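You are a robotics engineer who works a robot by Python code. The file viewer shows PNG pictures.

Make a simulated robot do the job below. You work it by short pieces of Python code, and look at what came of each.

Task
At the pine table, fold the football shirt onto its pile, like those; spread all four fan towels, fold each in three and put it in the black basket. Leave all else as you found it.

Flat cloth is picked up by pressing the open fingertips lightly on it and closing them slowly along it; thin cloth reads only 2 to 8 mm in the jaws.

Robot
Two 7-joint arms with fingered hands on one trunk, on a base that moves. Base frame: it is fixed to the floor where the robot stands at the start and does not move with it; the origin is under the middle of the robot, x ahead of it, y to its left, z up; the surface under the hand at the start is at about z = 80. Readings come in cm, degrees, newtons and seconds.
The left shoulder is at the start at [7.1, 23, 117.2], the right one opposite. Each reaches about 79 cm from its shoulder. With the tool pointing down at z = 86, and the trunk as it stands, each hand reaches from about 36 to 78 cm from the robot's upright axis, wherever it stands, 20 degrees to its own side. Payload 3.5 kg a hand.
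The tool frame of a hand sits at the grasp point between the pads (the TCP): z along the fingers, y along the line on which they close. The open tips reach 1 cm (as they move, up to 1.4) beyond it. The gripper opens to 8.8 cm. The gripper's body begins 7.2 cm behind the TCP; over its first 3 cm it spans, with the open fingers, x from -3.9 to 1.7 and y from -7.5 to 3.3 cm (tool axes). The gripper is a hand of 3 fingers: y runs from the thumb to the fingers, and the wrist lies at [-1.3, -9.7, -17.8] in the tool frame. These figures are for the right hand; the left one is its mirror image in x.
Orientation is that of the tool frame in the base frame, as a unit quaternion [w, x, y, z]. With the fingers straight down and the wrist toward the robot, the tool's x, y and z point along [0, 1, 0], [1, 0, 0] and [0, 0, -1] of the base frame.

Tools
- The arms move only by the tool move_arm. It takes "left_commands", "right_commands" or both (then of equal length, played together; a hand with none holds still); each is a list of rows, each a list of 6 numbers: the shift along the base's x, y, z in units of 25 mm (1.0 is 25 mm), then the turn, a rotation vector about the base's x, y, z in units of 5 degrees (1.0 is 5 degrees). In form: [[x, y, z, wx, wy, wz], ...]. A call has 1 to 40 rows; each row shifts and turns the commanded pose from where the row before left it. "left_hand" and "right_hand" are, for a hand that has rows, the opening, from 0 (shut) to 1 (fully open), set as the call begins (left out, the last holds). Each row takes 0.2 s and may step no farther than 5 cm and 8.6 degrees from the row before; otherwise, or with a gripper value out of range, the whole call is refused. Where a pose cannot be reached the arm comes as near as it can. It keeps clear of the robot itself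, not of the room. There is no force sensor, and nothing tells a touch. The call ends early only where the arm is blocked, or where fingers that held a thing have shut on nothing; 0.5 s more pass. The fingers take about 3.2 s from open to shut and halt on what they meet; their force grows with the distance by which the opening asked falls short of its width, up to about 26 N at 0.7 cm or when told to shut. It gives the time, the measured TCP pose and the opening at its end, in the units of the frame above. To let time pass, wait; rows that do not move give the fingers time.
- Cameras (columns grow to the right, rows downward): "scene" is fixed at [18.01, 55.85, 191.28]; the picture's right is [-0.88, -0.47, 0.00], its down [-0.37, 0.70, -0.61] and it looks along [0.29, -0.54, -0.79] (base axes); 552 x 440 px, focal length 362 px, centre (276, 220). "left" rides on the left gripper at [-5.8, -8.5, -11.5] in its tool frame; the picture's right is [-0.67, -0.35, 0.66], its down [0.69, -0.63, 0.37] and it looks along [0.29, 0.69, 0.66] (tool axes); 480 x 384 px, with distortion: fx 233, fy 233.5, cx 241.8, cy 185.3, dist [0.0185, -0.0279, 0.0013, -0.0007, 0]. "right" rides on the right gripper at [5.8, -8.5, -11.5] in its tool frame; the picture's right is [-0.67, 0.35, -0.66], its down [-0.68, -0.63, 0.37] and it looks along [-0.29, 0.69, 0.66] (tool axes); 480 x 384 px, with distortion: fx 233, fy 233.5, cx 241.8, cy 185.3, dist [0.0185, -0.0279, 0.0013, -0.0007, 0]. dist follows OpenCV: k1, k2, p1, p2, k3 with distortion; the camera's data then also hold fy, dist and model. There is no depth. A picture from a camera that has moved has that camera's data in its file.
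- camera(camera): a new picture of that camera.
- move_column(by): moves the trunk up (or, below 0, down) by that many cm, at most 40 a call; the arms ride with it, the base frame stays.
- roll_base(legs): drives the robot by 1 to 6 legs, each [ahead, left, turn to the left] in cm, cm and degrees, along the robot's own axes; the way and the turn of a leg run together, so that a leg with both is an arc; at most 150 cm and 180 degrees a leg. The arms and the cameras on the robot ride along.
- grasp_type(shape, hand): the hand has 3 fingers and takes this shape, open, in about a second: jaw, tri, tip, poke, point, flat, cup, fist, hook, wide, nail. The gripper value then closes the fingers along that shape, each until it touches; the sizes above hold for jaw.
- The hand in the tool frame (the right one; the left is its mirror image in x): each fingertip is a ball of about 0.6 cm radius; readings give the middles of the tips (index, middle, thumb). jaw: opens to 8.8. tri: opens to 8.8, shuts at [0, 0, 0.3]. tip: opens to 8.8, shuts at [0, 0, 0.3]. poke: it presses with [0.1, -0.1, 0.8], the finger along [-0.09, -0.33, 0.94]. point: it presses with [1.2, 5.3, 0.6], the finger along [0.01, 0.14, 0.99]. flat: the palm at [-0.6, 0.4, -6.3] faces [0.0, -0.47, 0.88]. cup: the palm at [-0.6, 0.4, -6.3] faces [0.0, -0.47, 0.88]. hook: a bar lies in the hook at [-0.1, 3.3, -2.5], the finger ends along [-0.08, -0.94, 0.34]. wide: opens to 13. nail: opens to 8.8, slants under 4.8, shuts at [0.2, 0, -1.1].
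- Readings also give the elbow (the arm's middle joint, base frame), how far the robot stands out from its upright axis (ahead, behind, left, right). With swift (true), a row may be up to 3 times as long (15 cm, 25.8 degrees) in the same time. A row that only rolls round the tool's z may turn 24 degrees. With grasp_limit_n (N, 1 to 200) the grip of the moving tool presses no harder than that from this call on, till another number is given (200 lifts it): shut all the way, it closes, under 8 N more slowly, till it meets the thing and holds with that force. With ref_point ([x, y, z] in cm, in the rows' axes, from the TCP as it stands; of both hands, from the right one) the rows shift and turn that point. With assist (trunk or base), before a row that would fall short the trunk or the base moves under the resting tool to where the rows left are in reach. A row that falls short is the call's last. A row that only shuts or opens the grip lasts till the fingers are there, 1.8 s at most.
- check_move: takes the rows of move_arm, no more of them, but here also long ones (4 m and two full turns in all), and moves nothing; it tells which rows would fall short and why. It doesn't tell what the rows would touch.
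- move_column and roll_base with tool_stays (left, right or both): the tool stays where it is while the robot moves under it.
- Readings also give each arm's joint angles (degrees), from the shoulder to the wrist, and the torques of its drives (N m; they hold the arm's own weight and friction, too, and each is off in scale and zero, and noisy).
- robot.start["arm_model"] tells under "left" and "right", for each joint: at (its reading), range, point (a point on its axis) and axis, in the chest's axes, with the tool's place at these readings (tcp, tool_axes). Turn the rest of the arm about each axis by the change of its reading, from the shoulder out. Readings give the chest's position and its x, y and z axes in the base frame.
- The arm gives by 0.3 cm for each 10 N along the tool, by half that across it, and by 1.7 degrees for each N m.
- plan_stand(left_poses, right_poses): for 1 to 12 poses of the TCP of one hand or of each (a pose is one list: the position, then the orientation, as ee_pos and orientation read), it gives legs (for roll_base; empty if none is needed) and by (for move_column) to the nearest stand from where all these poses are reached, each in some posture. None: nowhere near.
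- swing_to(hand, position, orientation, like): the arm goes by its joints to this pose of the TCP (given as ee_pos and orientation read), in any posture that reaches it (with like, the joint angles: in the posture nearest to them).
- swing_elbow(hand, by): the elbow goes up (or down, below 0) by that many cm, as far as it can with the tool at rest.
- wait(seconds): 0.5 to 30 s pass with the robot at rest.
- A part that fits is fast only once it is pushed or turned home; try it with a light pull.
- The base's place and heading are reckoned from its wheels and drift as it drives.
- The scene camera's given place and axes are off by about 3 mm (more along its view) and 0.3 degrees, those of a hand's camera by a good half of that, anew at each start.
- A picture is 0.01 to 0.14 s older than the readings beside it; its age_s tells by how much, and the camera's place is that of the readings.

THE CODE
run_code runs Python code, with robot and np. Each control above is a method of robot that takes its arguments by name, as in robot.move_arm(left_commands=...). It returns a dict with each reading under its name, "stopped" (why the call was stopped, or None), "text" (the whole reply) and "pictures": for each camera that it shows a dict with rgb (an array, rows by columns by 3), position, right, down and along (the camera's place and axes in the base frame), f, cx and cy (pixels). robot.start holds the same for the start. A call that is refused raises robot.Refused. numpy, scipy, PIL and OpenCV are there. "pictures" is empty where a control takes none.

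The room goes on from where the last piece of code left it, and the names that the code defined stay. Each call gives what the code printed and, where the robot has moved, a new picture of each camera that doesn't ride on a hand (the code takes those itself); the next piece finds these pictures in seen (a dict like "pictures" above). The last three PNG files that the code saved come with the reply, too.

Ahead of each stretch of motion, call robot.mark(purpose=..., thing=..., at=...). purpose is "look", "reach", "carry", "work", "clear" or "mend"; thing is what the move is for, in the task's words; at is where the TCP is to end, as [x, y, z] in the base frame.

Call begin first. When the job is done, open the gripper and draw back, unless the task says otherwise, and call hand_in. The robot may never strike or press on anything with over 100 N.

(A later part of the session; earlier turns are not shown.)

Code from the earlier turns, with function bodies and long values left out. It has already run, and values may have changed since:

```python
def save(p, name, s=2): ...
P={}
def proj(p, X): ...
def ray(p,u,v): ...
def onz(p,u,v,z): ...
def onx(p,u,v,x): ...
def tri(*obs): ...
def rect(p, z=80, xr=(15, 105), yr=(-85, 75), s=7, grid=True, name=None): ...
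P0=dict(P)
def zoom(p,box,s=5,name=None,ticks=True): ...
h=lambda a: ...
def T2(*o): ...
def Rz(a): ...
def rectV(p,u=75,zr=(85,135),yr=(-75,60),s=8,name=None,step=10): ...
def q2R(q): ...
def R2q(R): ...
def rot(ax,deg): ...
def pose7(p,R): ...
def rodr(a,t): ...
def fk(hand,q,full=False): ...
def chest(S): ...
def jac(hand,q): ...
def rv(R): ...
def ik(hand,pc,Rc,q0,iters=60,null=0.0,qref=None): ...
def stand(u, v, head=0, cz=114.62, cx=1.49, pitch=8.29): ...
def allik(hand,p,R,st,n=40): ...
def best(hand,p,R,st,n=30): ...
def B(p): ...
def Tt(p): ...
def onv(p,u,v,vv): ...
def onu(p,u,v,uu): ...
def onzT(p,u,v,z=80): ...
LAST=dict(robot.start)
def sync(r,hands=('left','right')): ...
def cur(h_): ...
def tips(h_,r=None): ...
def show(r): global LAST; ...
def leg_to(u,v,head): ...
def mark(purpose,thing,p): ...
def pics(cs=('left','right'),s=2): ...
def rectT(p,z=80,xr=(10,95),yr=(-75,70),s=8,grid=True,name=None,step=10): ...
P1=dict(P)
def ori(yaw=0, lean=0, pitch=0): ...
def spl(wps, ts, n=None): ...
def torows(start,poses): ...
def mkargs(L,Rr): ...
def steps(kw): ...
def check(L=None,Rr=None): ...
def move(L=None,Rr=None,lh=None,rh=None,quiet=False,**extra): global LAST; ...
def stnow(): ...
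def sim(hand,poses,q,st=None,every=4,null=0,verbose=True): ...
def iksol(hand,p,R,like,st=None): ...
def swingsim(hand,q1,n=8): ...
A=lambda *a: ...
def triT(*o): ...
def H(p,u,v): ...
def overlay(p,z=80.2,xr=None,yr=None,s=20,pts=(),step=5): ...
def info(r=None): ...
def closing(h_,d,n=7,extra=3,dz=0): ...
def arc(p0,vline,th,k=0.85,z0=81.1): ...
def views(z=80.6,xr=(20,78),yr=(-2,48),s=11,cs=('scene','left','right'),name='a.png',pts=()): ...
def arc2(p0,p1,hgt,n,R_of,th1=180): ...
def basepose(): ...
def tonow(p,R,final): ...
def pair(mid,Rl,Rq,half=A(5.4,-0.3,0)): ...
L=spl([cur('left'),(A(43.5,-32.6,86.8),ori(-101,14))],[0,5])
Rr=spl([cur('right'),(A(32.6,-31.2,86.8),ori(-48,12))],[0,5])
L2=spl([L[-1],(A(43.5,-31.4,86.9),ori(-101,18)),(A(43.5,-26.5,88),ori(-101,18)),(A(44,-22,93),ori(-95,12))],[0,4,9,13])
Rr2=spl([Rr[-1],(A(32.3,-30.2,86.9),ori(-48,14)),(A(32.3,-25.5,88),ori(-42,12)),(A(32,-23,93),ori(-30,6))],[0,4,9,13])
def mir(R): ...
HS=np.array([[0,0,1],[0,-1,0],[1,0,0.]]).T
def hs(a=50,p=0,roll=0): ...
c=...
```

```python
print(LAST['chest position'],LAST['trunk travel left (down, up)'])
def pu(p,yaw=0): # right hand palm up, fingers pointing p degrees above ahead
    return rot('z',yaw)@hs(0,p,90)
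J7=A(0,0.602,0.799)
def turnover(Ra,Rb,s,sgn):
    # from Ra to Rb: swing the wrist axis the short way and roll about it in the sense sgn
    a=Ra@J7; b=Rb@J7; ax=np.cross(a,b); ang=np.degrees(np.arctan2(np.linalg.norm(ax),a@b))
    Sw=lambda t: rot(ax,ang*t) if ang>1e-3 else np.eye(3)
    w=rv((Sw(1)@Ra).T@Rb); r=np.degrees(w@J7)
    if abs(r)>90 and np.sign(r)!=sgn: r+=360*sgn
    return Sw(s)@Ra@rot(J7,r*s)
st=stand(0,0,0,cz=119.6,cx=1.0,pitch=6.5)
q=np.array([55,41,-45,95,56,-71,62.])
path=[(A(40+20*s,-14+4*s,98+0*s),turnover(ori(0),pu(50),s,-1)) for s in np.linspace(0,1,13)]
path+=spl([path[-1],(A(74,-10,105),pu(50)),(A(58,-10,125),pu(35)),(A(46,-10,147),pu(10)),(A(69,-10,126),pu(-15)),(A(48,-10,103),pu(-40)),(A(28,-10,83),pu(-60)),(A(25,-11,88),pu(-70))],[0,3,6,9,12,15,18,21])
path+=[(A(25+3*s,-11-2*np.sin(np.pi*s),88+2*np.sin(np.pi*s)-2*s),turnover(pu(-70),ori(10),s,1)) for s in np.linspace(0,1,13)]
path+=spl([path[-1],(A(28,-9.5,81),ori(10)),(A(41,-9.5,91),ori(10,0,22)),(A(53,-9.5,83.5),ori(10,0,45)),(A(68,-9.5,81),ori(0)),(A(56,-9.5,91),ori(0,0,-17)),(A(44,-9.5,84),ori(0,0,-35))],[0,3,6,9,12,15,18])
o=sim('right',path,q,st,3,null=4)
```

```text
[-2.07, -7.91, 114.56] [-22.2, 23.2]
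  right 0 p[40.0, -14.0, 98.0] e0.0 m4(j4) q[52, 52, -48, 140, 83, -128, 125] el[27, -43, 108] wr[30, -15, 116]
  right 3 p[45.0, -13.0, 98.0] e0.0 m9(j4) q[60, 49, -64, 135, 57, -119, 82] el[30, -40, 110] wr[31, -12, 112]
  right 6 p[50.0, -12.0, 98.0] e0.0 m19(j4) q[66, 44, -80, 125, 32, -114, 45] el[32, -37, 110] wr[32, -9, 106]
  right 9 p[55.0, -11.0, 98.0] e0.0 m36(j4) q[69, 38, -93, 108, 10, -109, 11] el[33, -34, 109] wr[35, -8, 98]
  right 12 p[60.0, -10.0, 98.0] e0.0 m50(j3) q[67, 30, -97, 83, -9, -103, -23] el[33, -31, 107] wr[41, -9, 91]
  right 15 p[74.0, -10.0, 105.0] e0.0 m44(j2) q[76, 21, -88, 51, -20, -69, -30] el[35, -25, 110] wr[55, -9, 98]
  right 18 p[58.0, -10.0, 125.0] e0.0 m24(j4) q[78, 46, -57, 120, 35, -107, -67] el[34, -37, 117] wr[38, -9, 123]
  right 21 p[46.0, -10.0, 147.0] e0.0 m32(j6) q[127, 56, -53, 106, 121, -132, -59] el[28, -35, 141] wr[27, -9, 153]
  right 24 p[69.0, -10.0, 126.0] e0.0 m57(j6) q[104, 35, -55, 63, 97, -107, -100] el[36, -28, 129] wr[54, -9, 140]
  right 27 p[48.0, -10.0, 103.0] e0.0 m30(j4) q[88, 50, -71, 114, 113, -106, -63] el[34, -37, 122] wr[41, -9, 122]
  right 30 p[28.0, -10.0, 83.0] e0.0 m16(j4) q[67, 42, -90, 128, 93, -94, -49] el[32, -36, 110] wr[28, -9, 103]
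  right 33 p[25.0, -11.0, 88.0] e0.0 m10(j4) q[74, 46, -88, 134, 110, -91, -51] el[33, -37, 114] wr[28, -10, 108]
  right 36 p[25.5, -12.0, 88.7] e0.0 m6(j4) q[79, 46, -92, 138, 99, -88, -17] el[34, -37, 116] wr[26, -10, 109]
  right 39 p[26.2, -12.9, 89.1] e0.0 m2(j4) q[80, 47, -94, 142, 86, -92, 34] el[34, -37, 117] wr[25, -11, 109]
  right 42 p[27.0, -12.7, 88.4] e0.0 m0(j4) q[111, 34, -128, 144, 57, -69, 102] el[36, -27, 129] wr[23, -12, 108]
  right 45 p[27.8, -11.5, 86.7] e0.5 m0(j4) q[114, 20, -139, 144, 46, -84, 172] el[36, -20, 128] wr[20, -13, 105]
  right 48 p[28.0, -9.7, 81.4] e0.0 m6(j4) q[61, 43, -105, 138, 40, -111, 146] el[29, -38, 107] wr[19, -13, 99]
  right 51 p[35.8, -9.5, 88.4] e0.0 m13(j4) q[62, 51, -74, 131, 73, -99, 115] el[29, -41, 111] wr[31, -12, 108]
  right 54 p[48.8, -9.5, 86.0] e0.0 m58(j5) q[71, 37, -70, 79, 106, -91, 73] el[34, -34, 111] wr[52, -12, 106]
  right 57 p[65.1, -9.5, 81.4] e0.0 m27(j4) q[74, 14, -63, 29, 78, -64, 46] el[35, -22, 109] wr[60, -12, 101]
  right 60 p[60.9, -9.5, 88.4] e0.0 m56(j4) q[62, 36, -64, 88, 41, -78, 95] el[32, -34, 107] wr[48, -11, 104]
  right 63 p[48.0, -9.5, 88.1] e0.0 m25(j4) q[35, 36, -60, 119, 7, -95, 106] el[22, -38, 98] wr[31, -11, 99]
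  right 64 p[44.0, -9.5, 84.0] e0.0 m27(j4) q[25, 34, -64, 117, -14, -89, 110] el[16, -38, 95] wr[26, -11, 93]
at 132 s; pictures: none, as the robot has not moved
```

```python
mark('reach','red fan towel',[74,3.5,105])
lg=leg_to(0,3.5,0); print(lg)
r=robot.roll_base(legs=[lg]); show(r); sync(r); print(basepose())
r=robot.move_column(by=5); show(r); sync(r); print(r['chest position'],r['chest axes'],stnow()[0])
pics()
```

```text
[2.2115660317915182, 11.31682686358141, 43.75]
t 134.2 stopped None base [-1.37, 3.52, 21.4]
  left [47.53 26.4  92.95] open 2.92 q [24, 44, 0, 118, 97, -92, 9] el [17. 48. 94.]
  right [39.7  17.3  92.99] open 2.88 q [84, 7, -70, 102, 81, -130, 133] el [ 35. -13. 107.]
(np.float64(0.012116036148899122), np.float64(3.7771885313905154), np.float64(-0.05000000000000071))
t 135.4 stopped None base [-1.37, 3.51, 21.4]
  left [47.59 26.49 97.8 ] open 2.92 q [31, 68, -25, 114, 98, -59, 3] el [ 17.  54. 110.]
  right [39.77 17.37 97.91] open 2.88 q [90, 10, -78, 100, 81, -116, 130] el [ 35. -13. 117.]
[-1.49, 3.79, 119.63] [[0.9285, 0.3596, -0.0923], [-0.3613, 0.9324, -0.0018], [0.0854, 0.0351, 0.9957]] [-8.36340320e-04  4.07237023e+00  1.19630000e+02]
at 135 s; pictures: scene, left.png, right.png
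```

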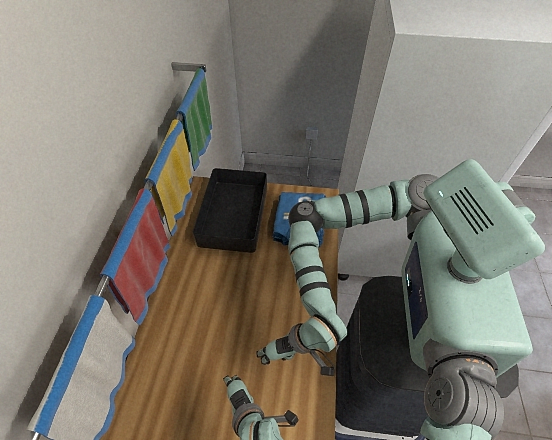

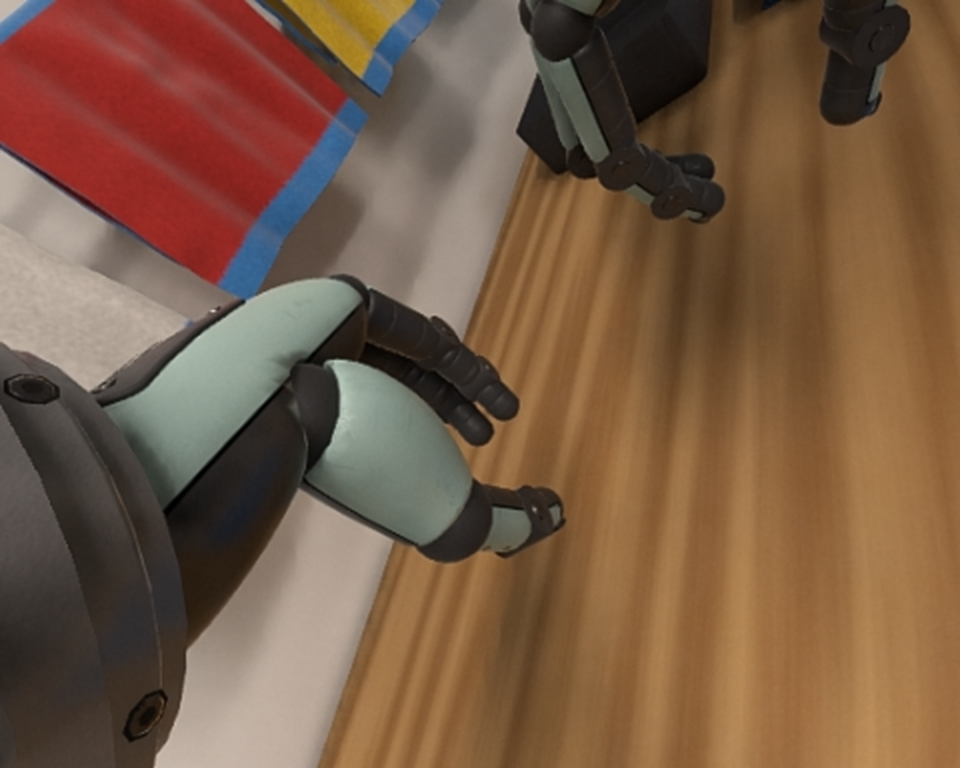

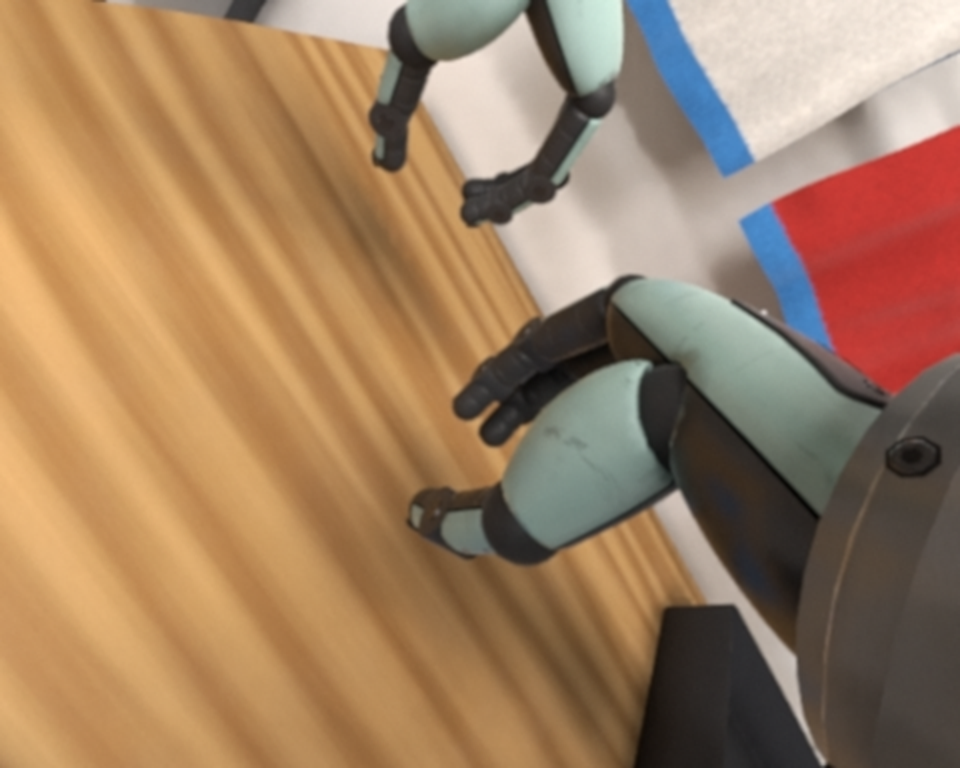

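```python
def turnpath(h_,pts,ts,Rb,sgn,ease=True):
    p0,Ra=cur(h_); ps=spl([(p0,Ra)]+[(p,Ra) for p in pts],[0]+ts); n=len(ps); out=[]
    for i,(p,_) in enumerate(ps):
        out.append((p,turnover(Ra,Rb,(i+1)/n,sgn)))
    return out
def okc(c): return 'every row is in reach' in c['text']
P5=dict(P)
L=turnpath('left',[A(54,21,101),A(66,13.3,100)],[14,28],mir(pu(50)),1)
Rr=turnpath('right',[A(50,-3,101),A(66,-6,100)],[14,28],pu(50),-1)
o=sim('left',L,np.array(LAST['left_joint angles']),every=7);o=sim('right',Rr,np.array(LAST['right_joint angles']),every=7)
c=check(L,Rr)
```

```text
left 0 p[47.9, 26.2, 98.2] e0.0 m28(j4) q[31, 67, -24, 116, 93, -58, 1] el[17, 54, 109] wr[39, 37, 113]
  left 7 p[50.7, 23.6, 100.3] e0.0 m18(j4) q[28, 59, -26, 126, 55, -55, -15] el[17, 52, 105] wr[36, 31, 112]
  left 14 p[54.6, 20.5, 101.0] e0.0 m22(j4) q[30, 46, -37, 122, 13, -56, -34] el[19, 47, 101] wr[35, 24, 106]
  left 21 p[60.1, 16.9, 100.8] e0.0 m43(j4) q[38, 34, -50, 101, -26, -57, -45] el[23, 41, 99] wr[40, 17, 99]
  left 27 p[66.0, 13.3, 100.0] e0.0 m43(j2) q[50, 20, -59, 66, -47, -66, -48] el[28, 32, 100] wr[47, 12, 93]
  right 0 p[40.3, 15.3, 98.3] e0.0 m36(j2) q[90, 13, -79, 103, 80, -116, 125] el[35, -14, 118] wr[29, 14, 115]
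  right 7 p[45.0, 2.7, 100.3] e0.0 m22(j4) q[93, 31, -90, 122, 65, -115, 91] el[36, -23, 121] wr[29, 3, 113]
  right 14 p[50.9, -3.4, 101.0] e0.0 m25(j4) q[98, 34, -109, 119, 46, -112, 62] el[35, -24, 124] wr[32, -1, 107]
  right 21 p[58.4, -5.4, 100.8] e0.0 m18(j3) q[102, 23, -129, 99, 37, -110, 38] el[36, -19, 123] wr[38, -3, 99]
  right 27 p[66.0, -6.0, 100.0] e0.0 m0(j3) q[95, 9, -147, 66, 35, -100, 13] el[35, -14, 117] wr[47, -5, 93]
{'left_commands': (np.float64(1.2), np.float64(6.4), 28), 'right_commands': (np.float64(2.2), np.float64(6.4), 28)} every row is in reach
at 135 s; pictures: scene
```

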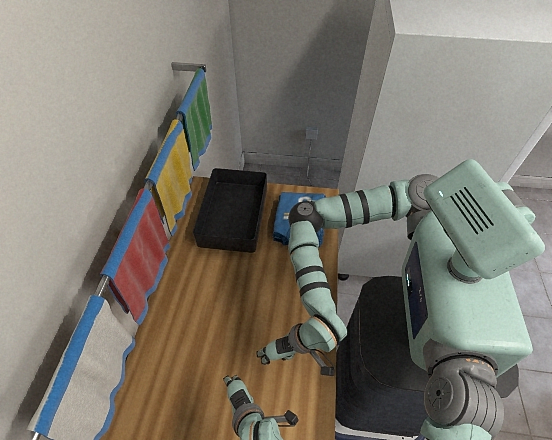

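```python
r=move(L,Rr,0.5,0.5); pics()
```

```text
t 141.6 stopped None base [-1.37, 3.51, 21.4]
  left [ 65.91  13.18 100.13] open 4.28 q [50, 20, -59, 68, -47, -66, -49] el [ 28.  32. 100.]
  right [ 65.96  -6.02 100.12] open 4.36 q [87, 19, -126, 67, 16, -100, -2] el [ 35. -19. 115.]
  > left joints allow a turn about the tool's z of: [50.0, -90.0]
  > right joints allow a turn about the tool's z of: [90.0, -50.0]
at 142 s; pictures: scene, left.png, right.png
```

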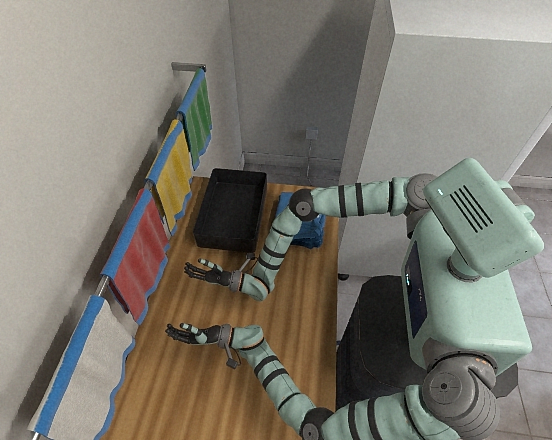

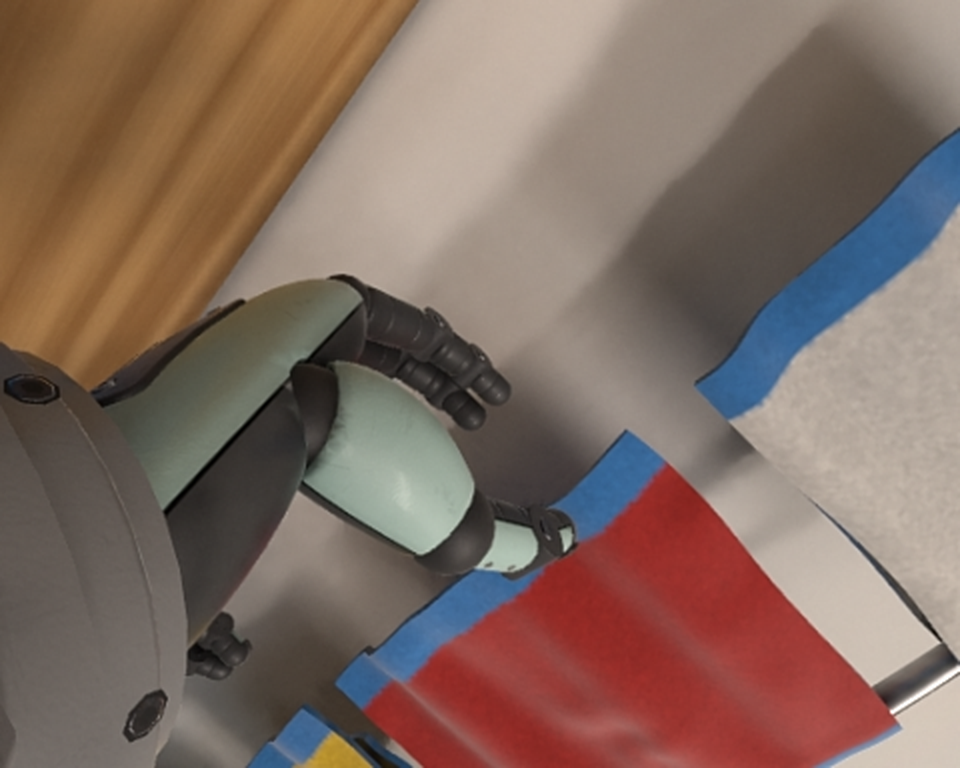

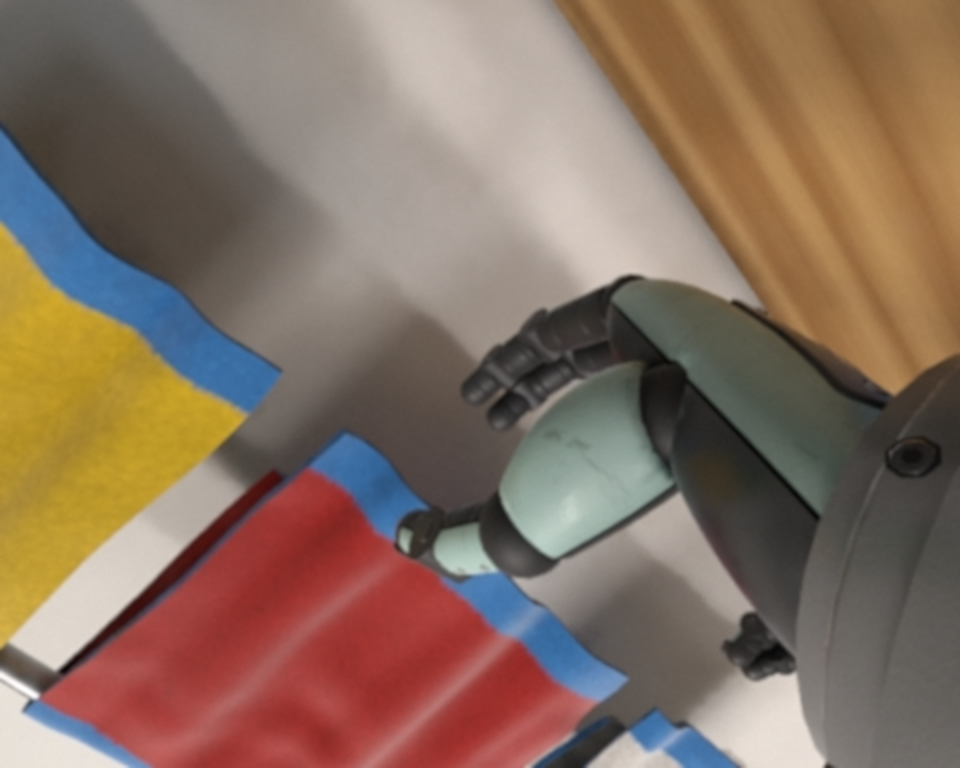

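```python
Pl,Pr=P['left'],P['right']; P6=dict(P)
print('red L',triT(H(Pl,626,430),H(Pr,628,680)))
print('red R',triT(H(Pl,335,684),H(Pr,345,432)))
print('red L band',triT(H(Pl,667,464),H(Pr,598,704)))
print('red R band',triT(H(Pl,362,711),H(Pr,307,468)))
print('white R',triT(H(Pl,695,383),H(Pr,656,709)))
print('yellow L',triT(H(Pl,305,706),H(Pr,283,372)))
for u in (75,76,77,78): print('back flap',onu(Pr,h(277),h(470),u).round(1))
for v in (-7,-8,-9): print('rail R',onv(Pr,h(52),h(693),v).round(1))
for v in (14,15,16): print('rail L',onv(Pl,h(882),h(700),v).round(1))
for nm,p,pts in (('L',Pl,[(626,430),(606,455),(588,475),(566,497)]),('R',Pr,[(345,432),(365,443),(385,457),(405,483),(425,505)])):
    print(nm,[onzT(p,h(a),h(b),104).round(1).tolist() for a,b in pts])
print('R from scene',[onzT(P0['scene'],a,b,104.2).round(1).tolist() for a,b in [(169,245),(166,250),(164,253),(167,259)]])
```

```text
red L (array([ 73.32,  15.21, 104.87]), array([0.09, 0.09]))
red R (array([ 72.89,  -8.  , 104.55]), array([0.04, 0.04]))
red L band (array([ 73.5 ,  15.34, 107.42]), array([0.02, 0.02]))
red R band (array([ 72.71,  -8.05, 106.88]), array([0.08, 0.08]))
white R (array([ 73.48,  18.9 , 105.3 ]), array([0., 0.]))
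yellow L (array([ 73.44, -11.79, 104.54]), array([0.02, 0.02]))
back flap [ 75.   -8.6 109.1]
back flap [ 76.   -8.5 109.7]
back flap [ 77.   -8.3 110.2]
back flap [ 78.   -8.2 110.8]
rail R [ 85.5  -7.  141.1]
rail R [ 78.5  -8.  131.8]
rail R [ 71.5  -9.  122.6]
rail L [ 74.3  14.  125.7]
rail L [ 69.7  15.  119.8]
rail L [ 65.2  16.  113.9]
L [[71.3, 15.6, 104.0], [70.6, 14.3, 104.0], [70.3, 13.3, 104.0], [70.0, 12.0, 104.0]]
R [[71.3, -8.3, 104.0], [71.9, -7.2, 104.0], [72.2, -6.0, 104.0], [71.3, -4.7, 104.0], [70.9, -3.5, 104.0]]
R from scene [[74.4, -8.8, 104.2], [74.8, -7.0, 104.2], [75.1, -6.0, 104.2], [73.6, -4.1, 104.2]]
at 142 s; pictures: none, as the robot has not moved
```

```python
gl=A(72.8,13.3,106.1); gr=A(73.9,-6.1,105.8)
L=spl([cur('left'),(gl-A(1.5,0,1.6),mir(pu(50))),(gl,mir(pu(50)))],[0,4,7]); Rr=spl([cur('right'),(gr-A(1.5,0,1.6),pu(50)),(gr,pu(50))],[0,4,7])
c=check(L,Rr)
if okc(c):
    mark('reach','red fan towel',gl)
    r=move(L,Rr,quiet=True)
    r=move([L[-1]]*8,[Rr[-1]]*8,0,0); pics()
```

```text
{'left_commands': (np.float64(2.2), np.float64(0.0), 7), 'right_commands': (np.float64(2.5), np.float64(0.0), 7)} every row is in reach
t 148.2 stopped None base [-1.37, 3.51, 21.4]
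  left [ 72.75  13.19 106.15] open 0.0 q [62, 18, -57, 55, -44, -57, -50] el [ 32.  29. 105.]
  right [ 73.87  -6.03 105.87] open 0.0 q [89, 16, -122, 49, 8, -76, -12] el [ 35. -18. 116.]
  > left joints allow a turn about the tool's z of: [30.0, -70.0]
  > right joints allow a turn about the tool's z of: [60.0, -20.0]
at 148 s; pictures: scene, left.png, right.png
```

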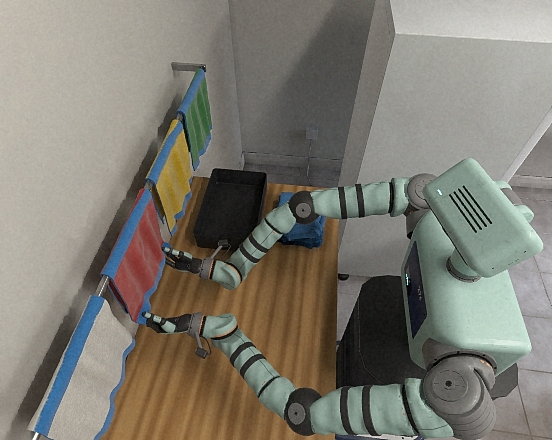

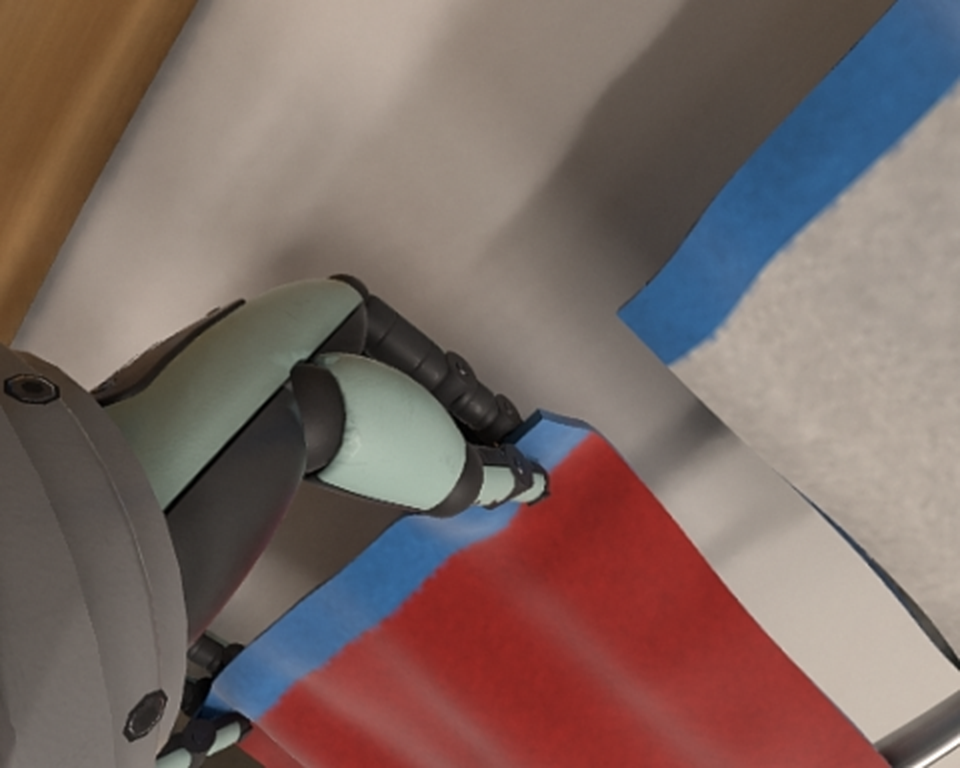

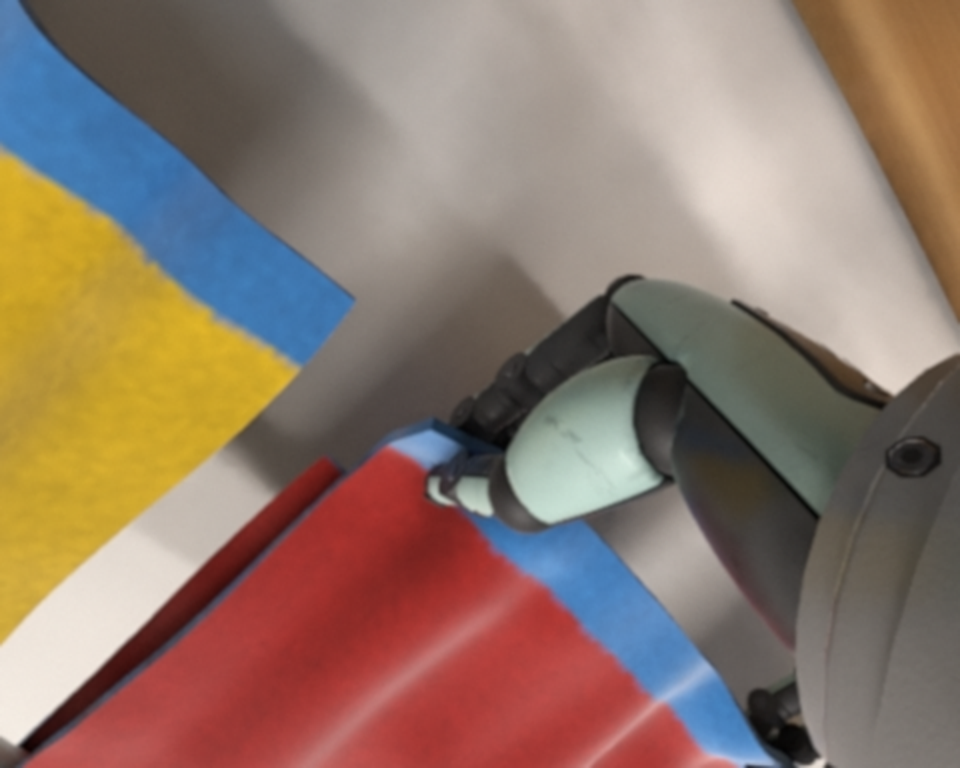

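```python
def sym(u,vc,half,z,R): return (A(u,vc+half,z),mir(R)),(A(u,vc-half,z),R)
def both(W,ts): return spl([cur('left')]+[w[0] for w in W],[0]+ts), spl([cur('right')]+[w[1] for w in W],[0]+ts)
L,Rr=both([sym(63,3.6,9.9,111,pu(35)),sym(53,3.6,10,127,pu(5)),sym(47,3.6,10,148,pu(-20))],[6,13,22])
o=sim('left',L,np.array(LAST['left_joint angles']),every=7);o=sim('right',Rr,np.array(LAST['right_joint angles']),every=7)
c=check(L,Rr)
if okc(c):
    mark('carry','red fan towel',[47,3.6,148])
    r=move(L,Rr); pics()
```

```text
left 0 p[71.1, 13.3, 106.4] e0.0 m44(j2) q[59, 21, -55, 64, -38, -58, -58] el[31, 31, 104] wr[52, 12, 100]
  left 7 p[59.8, 13.5, 114.4] e0.0 m32(j4) q[51, 26, -38, 112, 15, -94, -95] el[29, 36, 102] wr[40, 12, 115]
  left 14 p[51.2, 13.6, 131.6] e1.6 m0(j2) q[80, -23, 15, 113, 34, -164, -115] el[29, 10, 112] wr[34, 12, 140]
  left 21 p[47.0, 13.6, 148.0] e0.0 m0(j6) q[148, -18, 84, 70, -13, -164, -127] el[20, 6, 139] wr[34, 12, 163]
  right 0 p[71.9, -6.1, 106.2] e0.0 m26(j3) q[92, 21, -121, 60, 11, -81, -13] el[36, -19, 118] wr[53, -5, 100]
  right 7 p[59.8, -6.3, 114.5] e0.0 m31(j4) q[111, 45, -112, 113, 41, -92, -29] el[33, -28, 131] wr[40, -5, 115]
  right 14 p[51.2, -6.4, 131.6] e0.0 m28(j1) q[142, 60, -101, 114, 105, -82, -70] el[22, -31, 144] wr[34, -5, 141]
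  right 21 p[47.0, -6.4, 148.0] e0.0 m6(j5) q[156, 50, -99, 70, 158, -115, -92] el[19, -25, 149] wr[34, -5, 163]
{'left_commands': (np.float64(3.0), np.float64(4.3), 22), 'right_commands': (np.float64(3.0), np.float64(4.3), 22)} every row is in reach
t 154.5 stopped None base [-1.37, 3.51, 21.4]
  left [ 46.99  13.55 148.18] open 0.0 q [141, 48, -70, 70, 155, -140, -71] el [ 24.  33. 146.]
  right [ 47.    -6.37 148.11] open 0.0 q [152, 50, -90, 70, 156, -122, -86] el [ 20. -25. 148.]
  > left joints allow a turn about the tool's z of: [130.0, -210.0]
  > right joints allow a turn about the tool's z of: [210.0, -130.0]
at 156 s; pictures: scene, left.png, right.png
```

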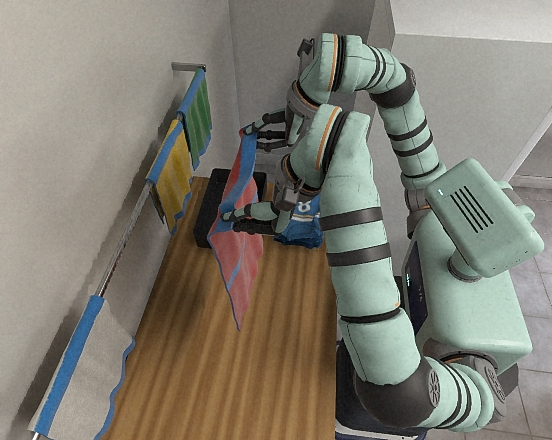

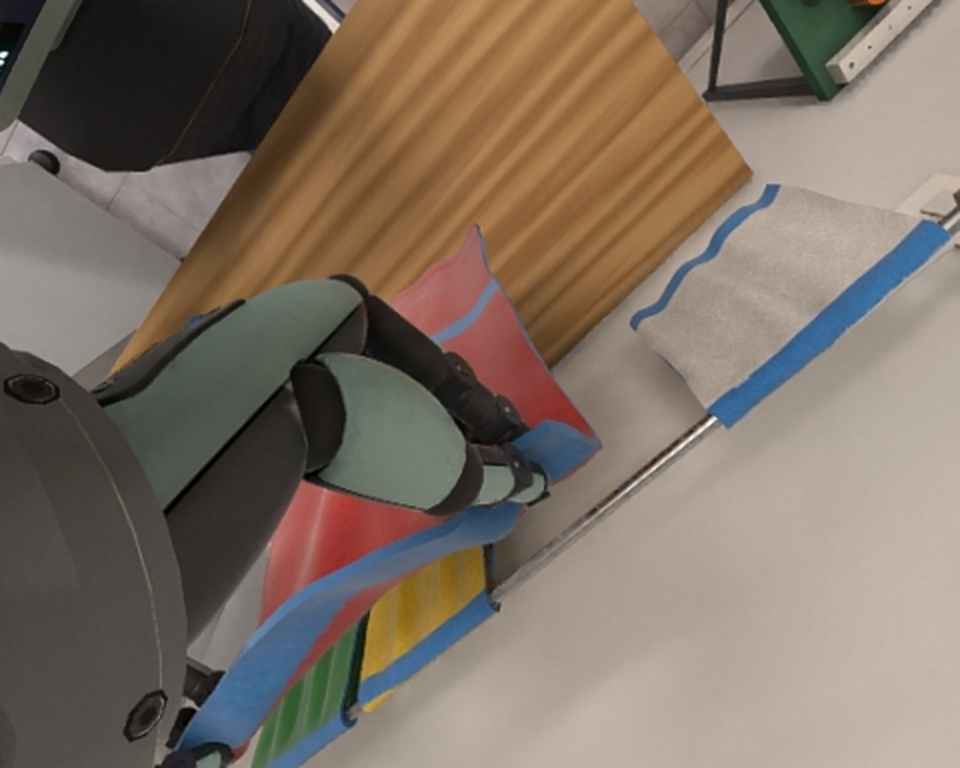

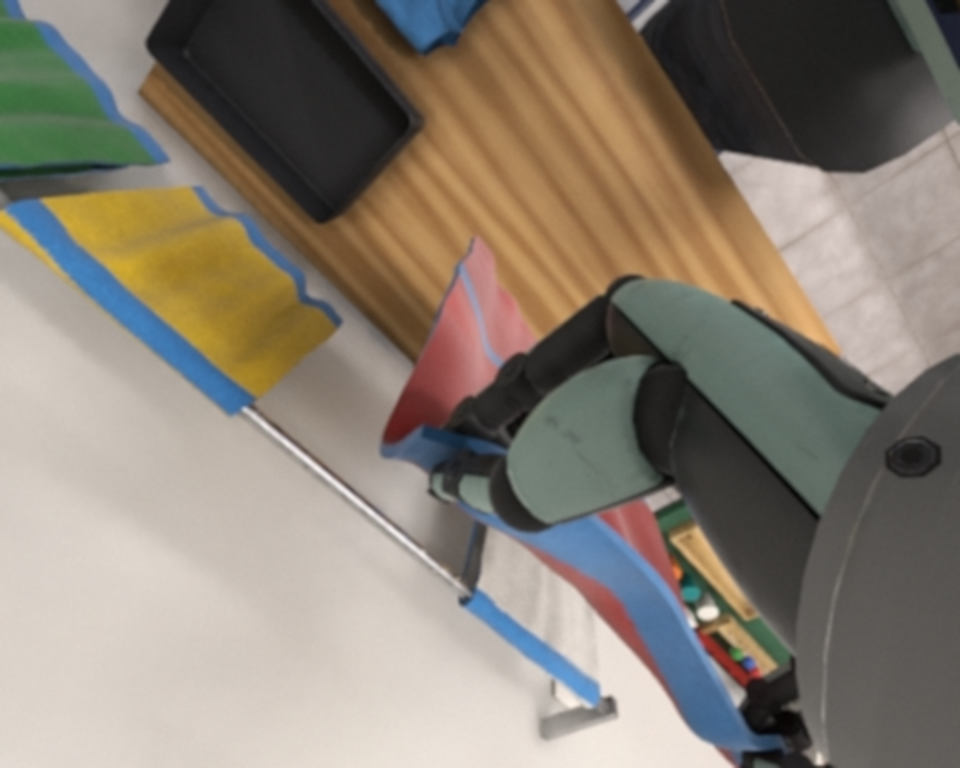

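```python
Pl,Pr=P['left'],P['right']; P['scene']=seen['scene']
print(triT(H(Pl,478,225),(P['scene'],239.3,330)))
print('table check', onzT(Pl,h(752),h(175)).round(1), onzT(Pr,h(140),h(92)).round(1), onzT(Pl,h(350),h(0)).round(1), onzT(Pr,h(840),h(355)).round(1))
save(P['scene'],'a.png',2)
```

```text
(array([ 49.05,  15.56, 109.25]), array([0.11, 0.11]))
table check [84.4 50.3 80. ] [ 83.  -58.9  80. ] [22.  24.1 80. ] [22.8 50.8 80. ]
at 156 s; pictures: a.png
```

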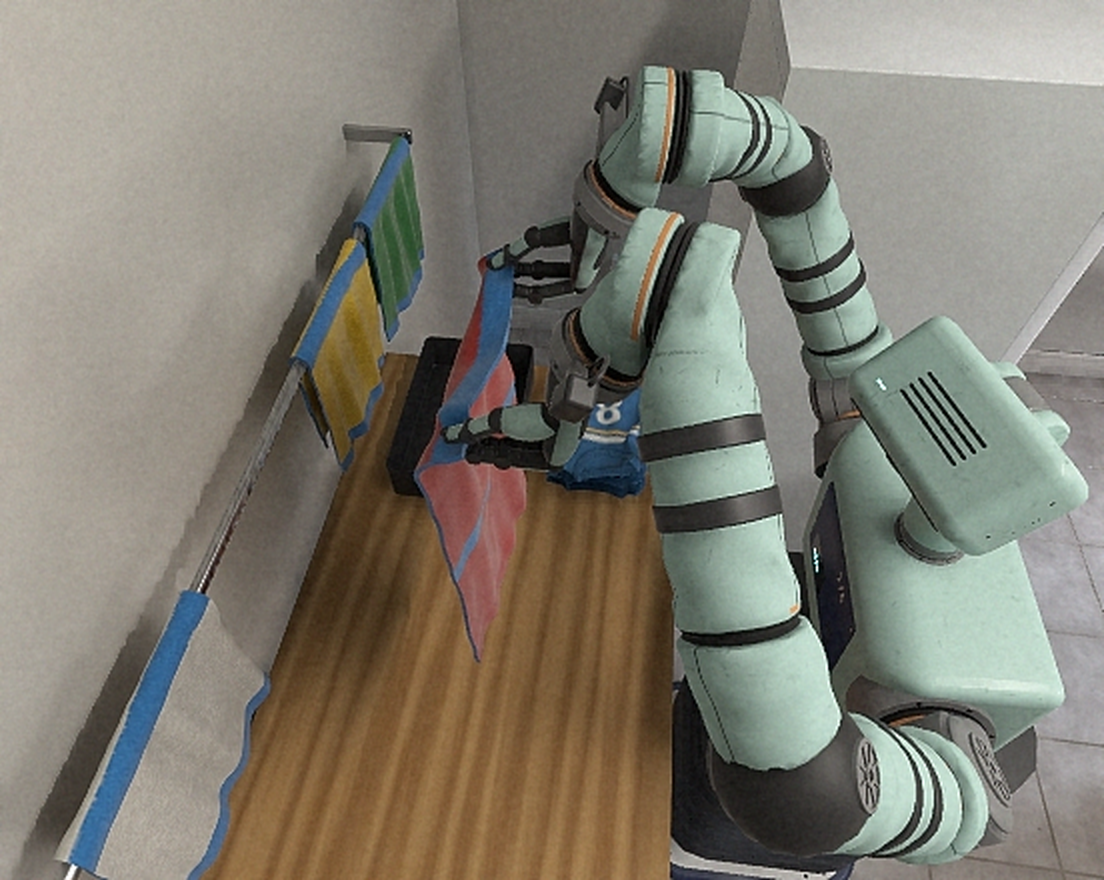

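```python
vc=3.6
L,Rr=both([sym(60,vc,10.1,135,pu(-15)),sym(68,vc,10.1,123.5,pu(-15)),sym(65.5,vc,10.1,118,pu(-18)),sym(47,vc,10.1,100,pu(-38)),sym(33,vc,10.1,86.5,pu(-54)),sym(28.6,vc,10.1,82.4,pu(-58))],[6,13,17,26,33,37])
o=sim('left',L,np.array(LAST['left_joint angles']),every=9);o=sim('right',Rr,np.array(LAST['right_joint angles']),every=9)
c=check(L,Rr)
if okc(c):
    mark('work','red fan towel',[28.6,vc,82.4])
    r=move(L,Rr); pics(); P['scene']=robot.camera(camera='scene')['pictures']['scene']
    views(z=80.2,xr=(20,78),yr=(-15,25),s=12)
```

```text
left 0 p[49.6, 13.6, 145.6] e0.0 m17(j5) q[135, 48, -67, 72, 147, -136, -73] el[26, 33, 144] wr[36, 12, 161]
  left 9 p[66.0, 13.7, 128.1] e0.0 m55(j6) q[105, 38, -58, 68, 102, -109, -95] el[34, 33, 130] wr[51, 12, 142]
  left 18 p[62.8, 13.7, 114.5] e0.0 m59(j6) q[93, 42, -62, 84, 100, -105, -86] el[35, 36, 124] wr[50, 12, 130]
  left 27 p[42.7, 13.7, 95.9] e0.0 m24(j4) q[78, 47, -74, 120, 103, -104, -58] el[33, 41, 117] wr[36, 12, 115]
  left 36 p[28.6, 13.7, 82.4] e0.0 m18(j4) q[60, 41, -85, 126, 91, -99, -51] el[30, 41, 107] wr[27, 12, 103]
  right 0 p[49.6, -6.4, 145.6] e0.0 m15(j5) q[147, 50, -89, 72, 149, -117, -88] el[22, -26, 147] wr[36, -5, 161]
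  right 9 p[66.0, -6.5, 128.1] e0.0 m49(j5) q[120, 43, -88, 68, 115, -87, -102] el[31, -25, 137] wr[51, -5, 142]
  right 18 p[62.8, -6.5, 114.5] e0.0 m55(j3) q[112, 46, -92, 84, 108, -80, -92] el[33, -28, 133] wr[50, -5, 130]
  right 27 p[42.7, -6.5, 95.9] e0.0 m24(j4) q[102, 48, -102, 120, 101, -74, -65] el[33, -31, 128] wr[36, -5, 115]
  right 36 p[28.6, -6.5, 82.4] e0.0 m18(j4) q[85, 38, -110, 126, 86, -70, -51] el[34, -29, 118] wr[27, -5, 103]
{'left_commands': (np.float64(3.5), np.float64(2.3), 37), 'right_commands': (np.float64(3.5), np.float64(2.3), 37)} every row is in reach
t 169.6 stopped None base [-1.37, 3.51, 21.4]
  left [28.57 13.69 82.55] open 0.0 q [63, 41, -87, 126, 92, -97, -50] el [ 30.  40. 109.]
  right [28.47 -6.43 82.49] open 0.0 q [85, 38, -109, 126, 87, -71, -50] el [ 34. -29. 118.]
  > left joints allow a turn about the tool's z of: [170.0, -160.0]
  > right joints allow a turn about the tool's z of: [180.0, -100.0]
at 170 s; pictures: scene, left.png, right.png, a.png
```

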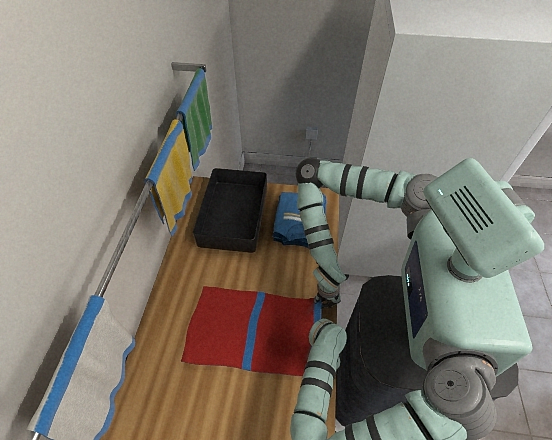

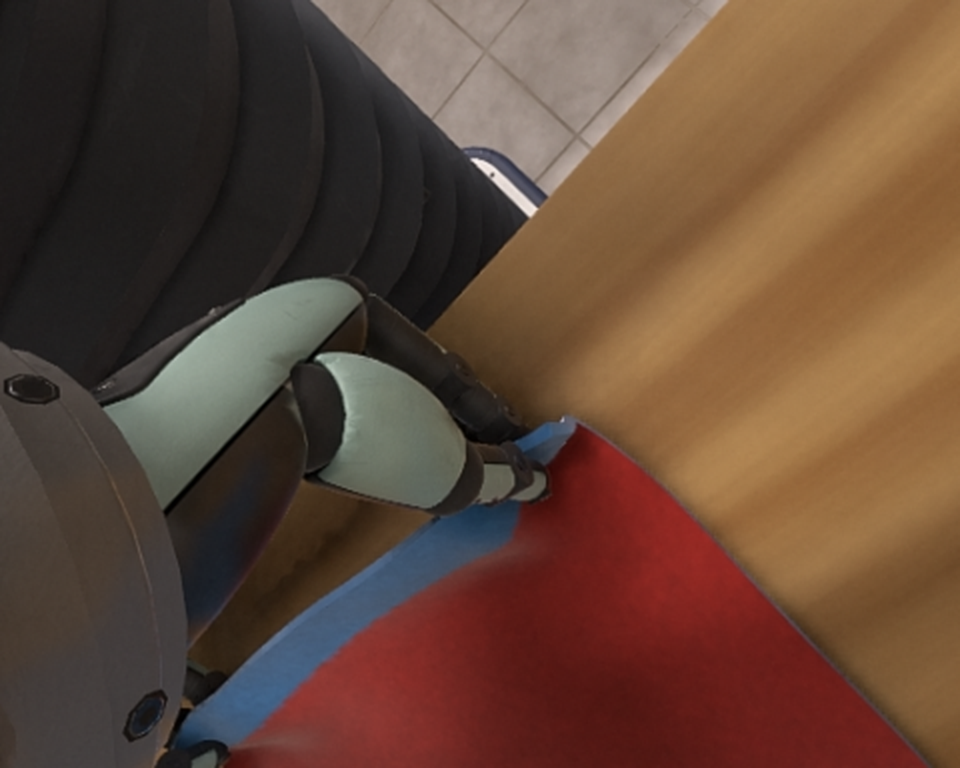

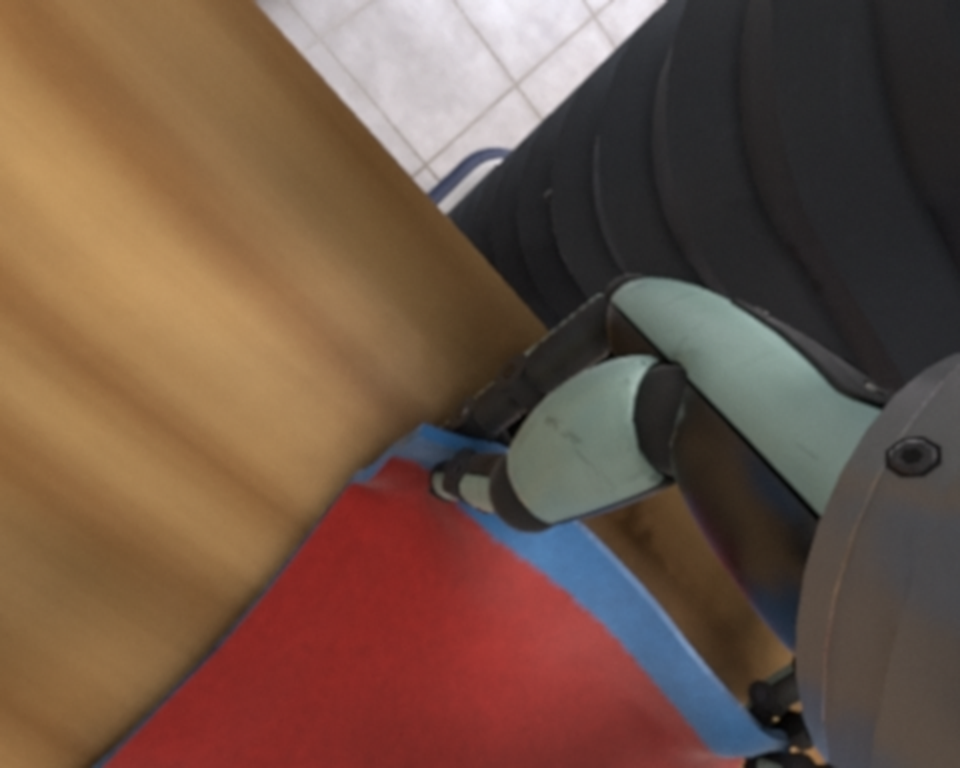

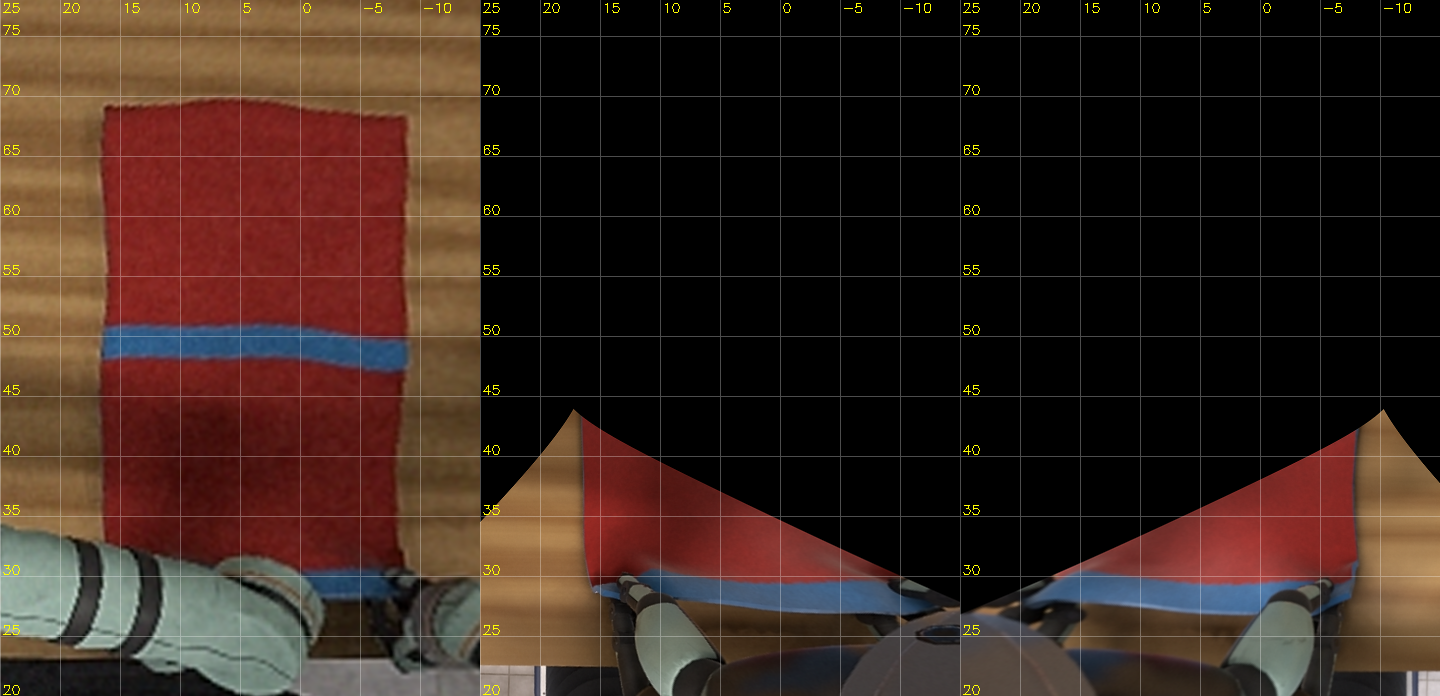

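```python
def release_hem(vc,half,u):
    return both([sym(u-0.6,vc,half,82.5,pu(-58)),sym(u-2.8,vc,half+0.2,83.6,pu(-62)),sym(u-1.5,vc,half+0.5,87.5,pu(-62))],[3,6,8])
L0,R0_=release_hem(vc,10.1,28.6)
def turn_from(p0,Ra,pts,ts,Rb,sgn):
    ps=spl([(p0,Ra)]+[(p,Ra) for p in pts],[0]+ts); n=len(ps)
    return [(p,turnover(Ra,Rb,(i+1)/n,sgn)) for i,(p,_) in enumerate(ps)]
L1=turn_from(*L0[-1],[A(44,15.5,93),A(66.2,14.3,85)],[12,27],ori(0),-1)
R1_=turn_from(*R0_[-1],[A(44,-8,93),A(65.8,-6.8,85)],[12,27],ori(0),1)
o=sim('left',L0+L1,np.array(LAST['left_joint angles']),every=9);o=sim('right',R0_+R1_,np.array(LAST['right_joint angles']),every=9)
c=check(L0+L1+[(A(66.2,14.3,80.8),ori(0))],R0_+R1_+[(A(65.8,-6.8,80.8),ori(0))])
if okc(c):
    mark('clear','red fan towel',L0[-1][0])
    r=move(L0,R0_,0.25,0.25,quiet=True)
    mark('reach','red fan towel',L1[-1][0])
    r=move(L1,R1_); pics(); P['scene']=robot.camera(camera='scene')['pictures']['scene']
    views(z=80.15,xr=(20,78),yr=(-15,25),s=12,pts=list(tips('left'))+list(tips('right')))
```

```text
left 0 p[28.5, 13.7, 82.4] e0.0 m18(j4) q[63, 41, -87, 126, 91, -97, -50] el[30, 40, 108] wr[27, 12, 103]
  left 9 p[29.9, 14.6, 89.2] e0.0 m14(j4) q[73, 45, -84, 130, 104, -97, -36] el[32, 41, 114] wr[29, 13, 109]
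  left 18 p[42.6, 15.5, 93.0] e0.0 m32(j4) q[82, 46, -82, 112, 100, -93, 6] el[33, 40, 119] wr[40, 12, 113]
  left 27 p[55.7, 15.2, 90.8] e0.0 m59(j4) q[79, 39, -78, 85, 82, -81, 45] el[34, 37, 116] wr[50, 14, 110]
  left 34 p[66.2, 14.3, 85.0] e0.0 m49(j2) q[72, 26, -73, 53, 62, -59, 72] el[34, 32, 111] wr[57, 16, 103]
  right 0 p[28.5, -6.5, 82.4] e0.0 m18(j4) q[85, 38, -109, 126, 86, -70, -51] el[34, -29, 117] wr[27, -5, 103]
  right 9 p[29.9, -7.3, 89.2] e0.0 m14(j4) q[95, 44, -106, 130, 100, -70, -43] el[34, -30, 124] wr[29, -5, 109]
  right 18 p[42.6, -8.0, 93.0] e0.0 m33(j4) q[103, 44, -106, 111, 101, -68, 1] el[34, -29, 128] wr[40, -5, 113]
  right 27 p[55.5, -7.7, 90.8] e0.0 m40(j3) q[98, 38, -107, 85, 90, -58, 46] el[35, -27, 124] wr[50, -6, 110]
  right 34 p[65.8, -6.8, 85.0] e0.0 m43(j3) q[86, 27, -104, 54, 76, -44, 80] el[35, -23, 116] wr[56, -8, 103]
{'left_commands': (np.float64(4.2), np.float64(6.9), 36), 'right_commands': (np.float64(4.2), np.float64(6.9), 36)} every row is in reach
t 178.5 stopped None base [-1.37, 3.51, 21.4]
  left [66.2  14.18 85.1 ] open 2.12 q [72, 27, -72, 56, 61, -60, 73] el [ 34.  32. 111.]
  right [65.78 -6.7  85.04] open 2.34 q [87, 28, -105, 57, 75, -44, 84] el [ 35. -23. 117.]
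  > left joints allow a turn about the tool's z of: [50.0, -40.0]
  > right joints allow a turn about the tool's z of: [50.0, -20.0]
at 178 s; pictures: scene, left.png, right.png, a.png
```

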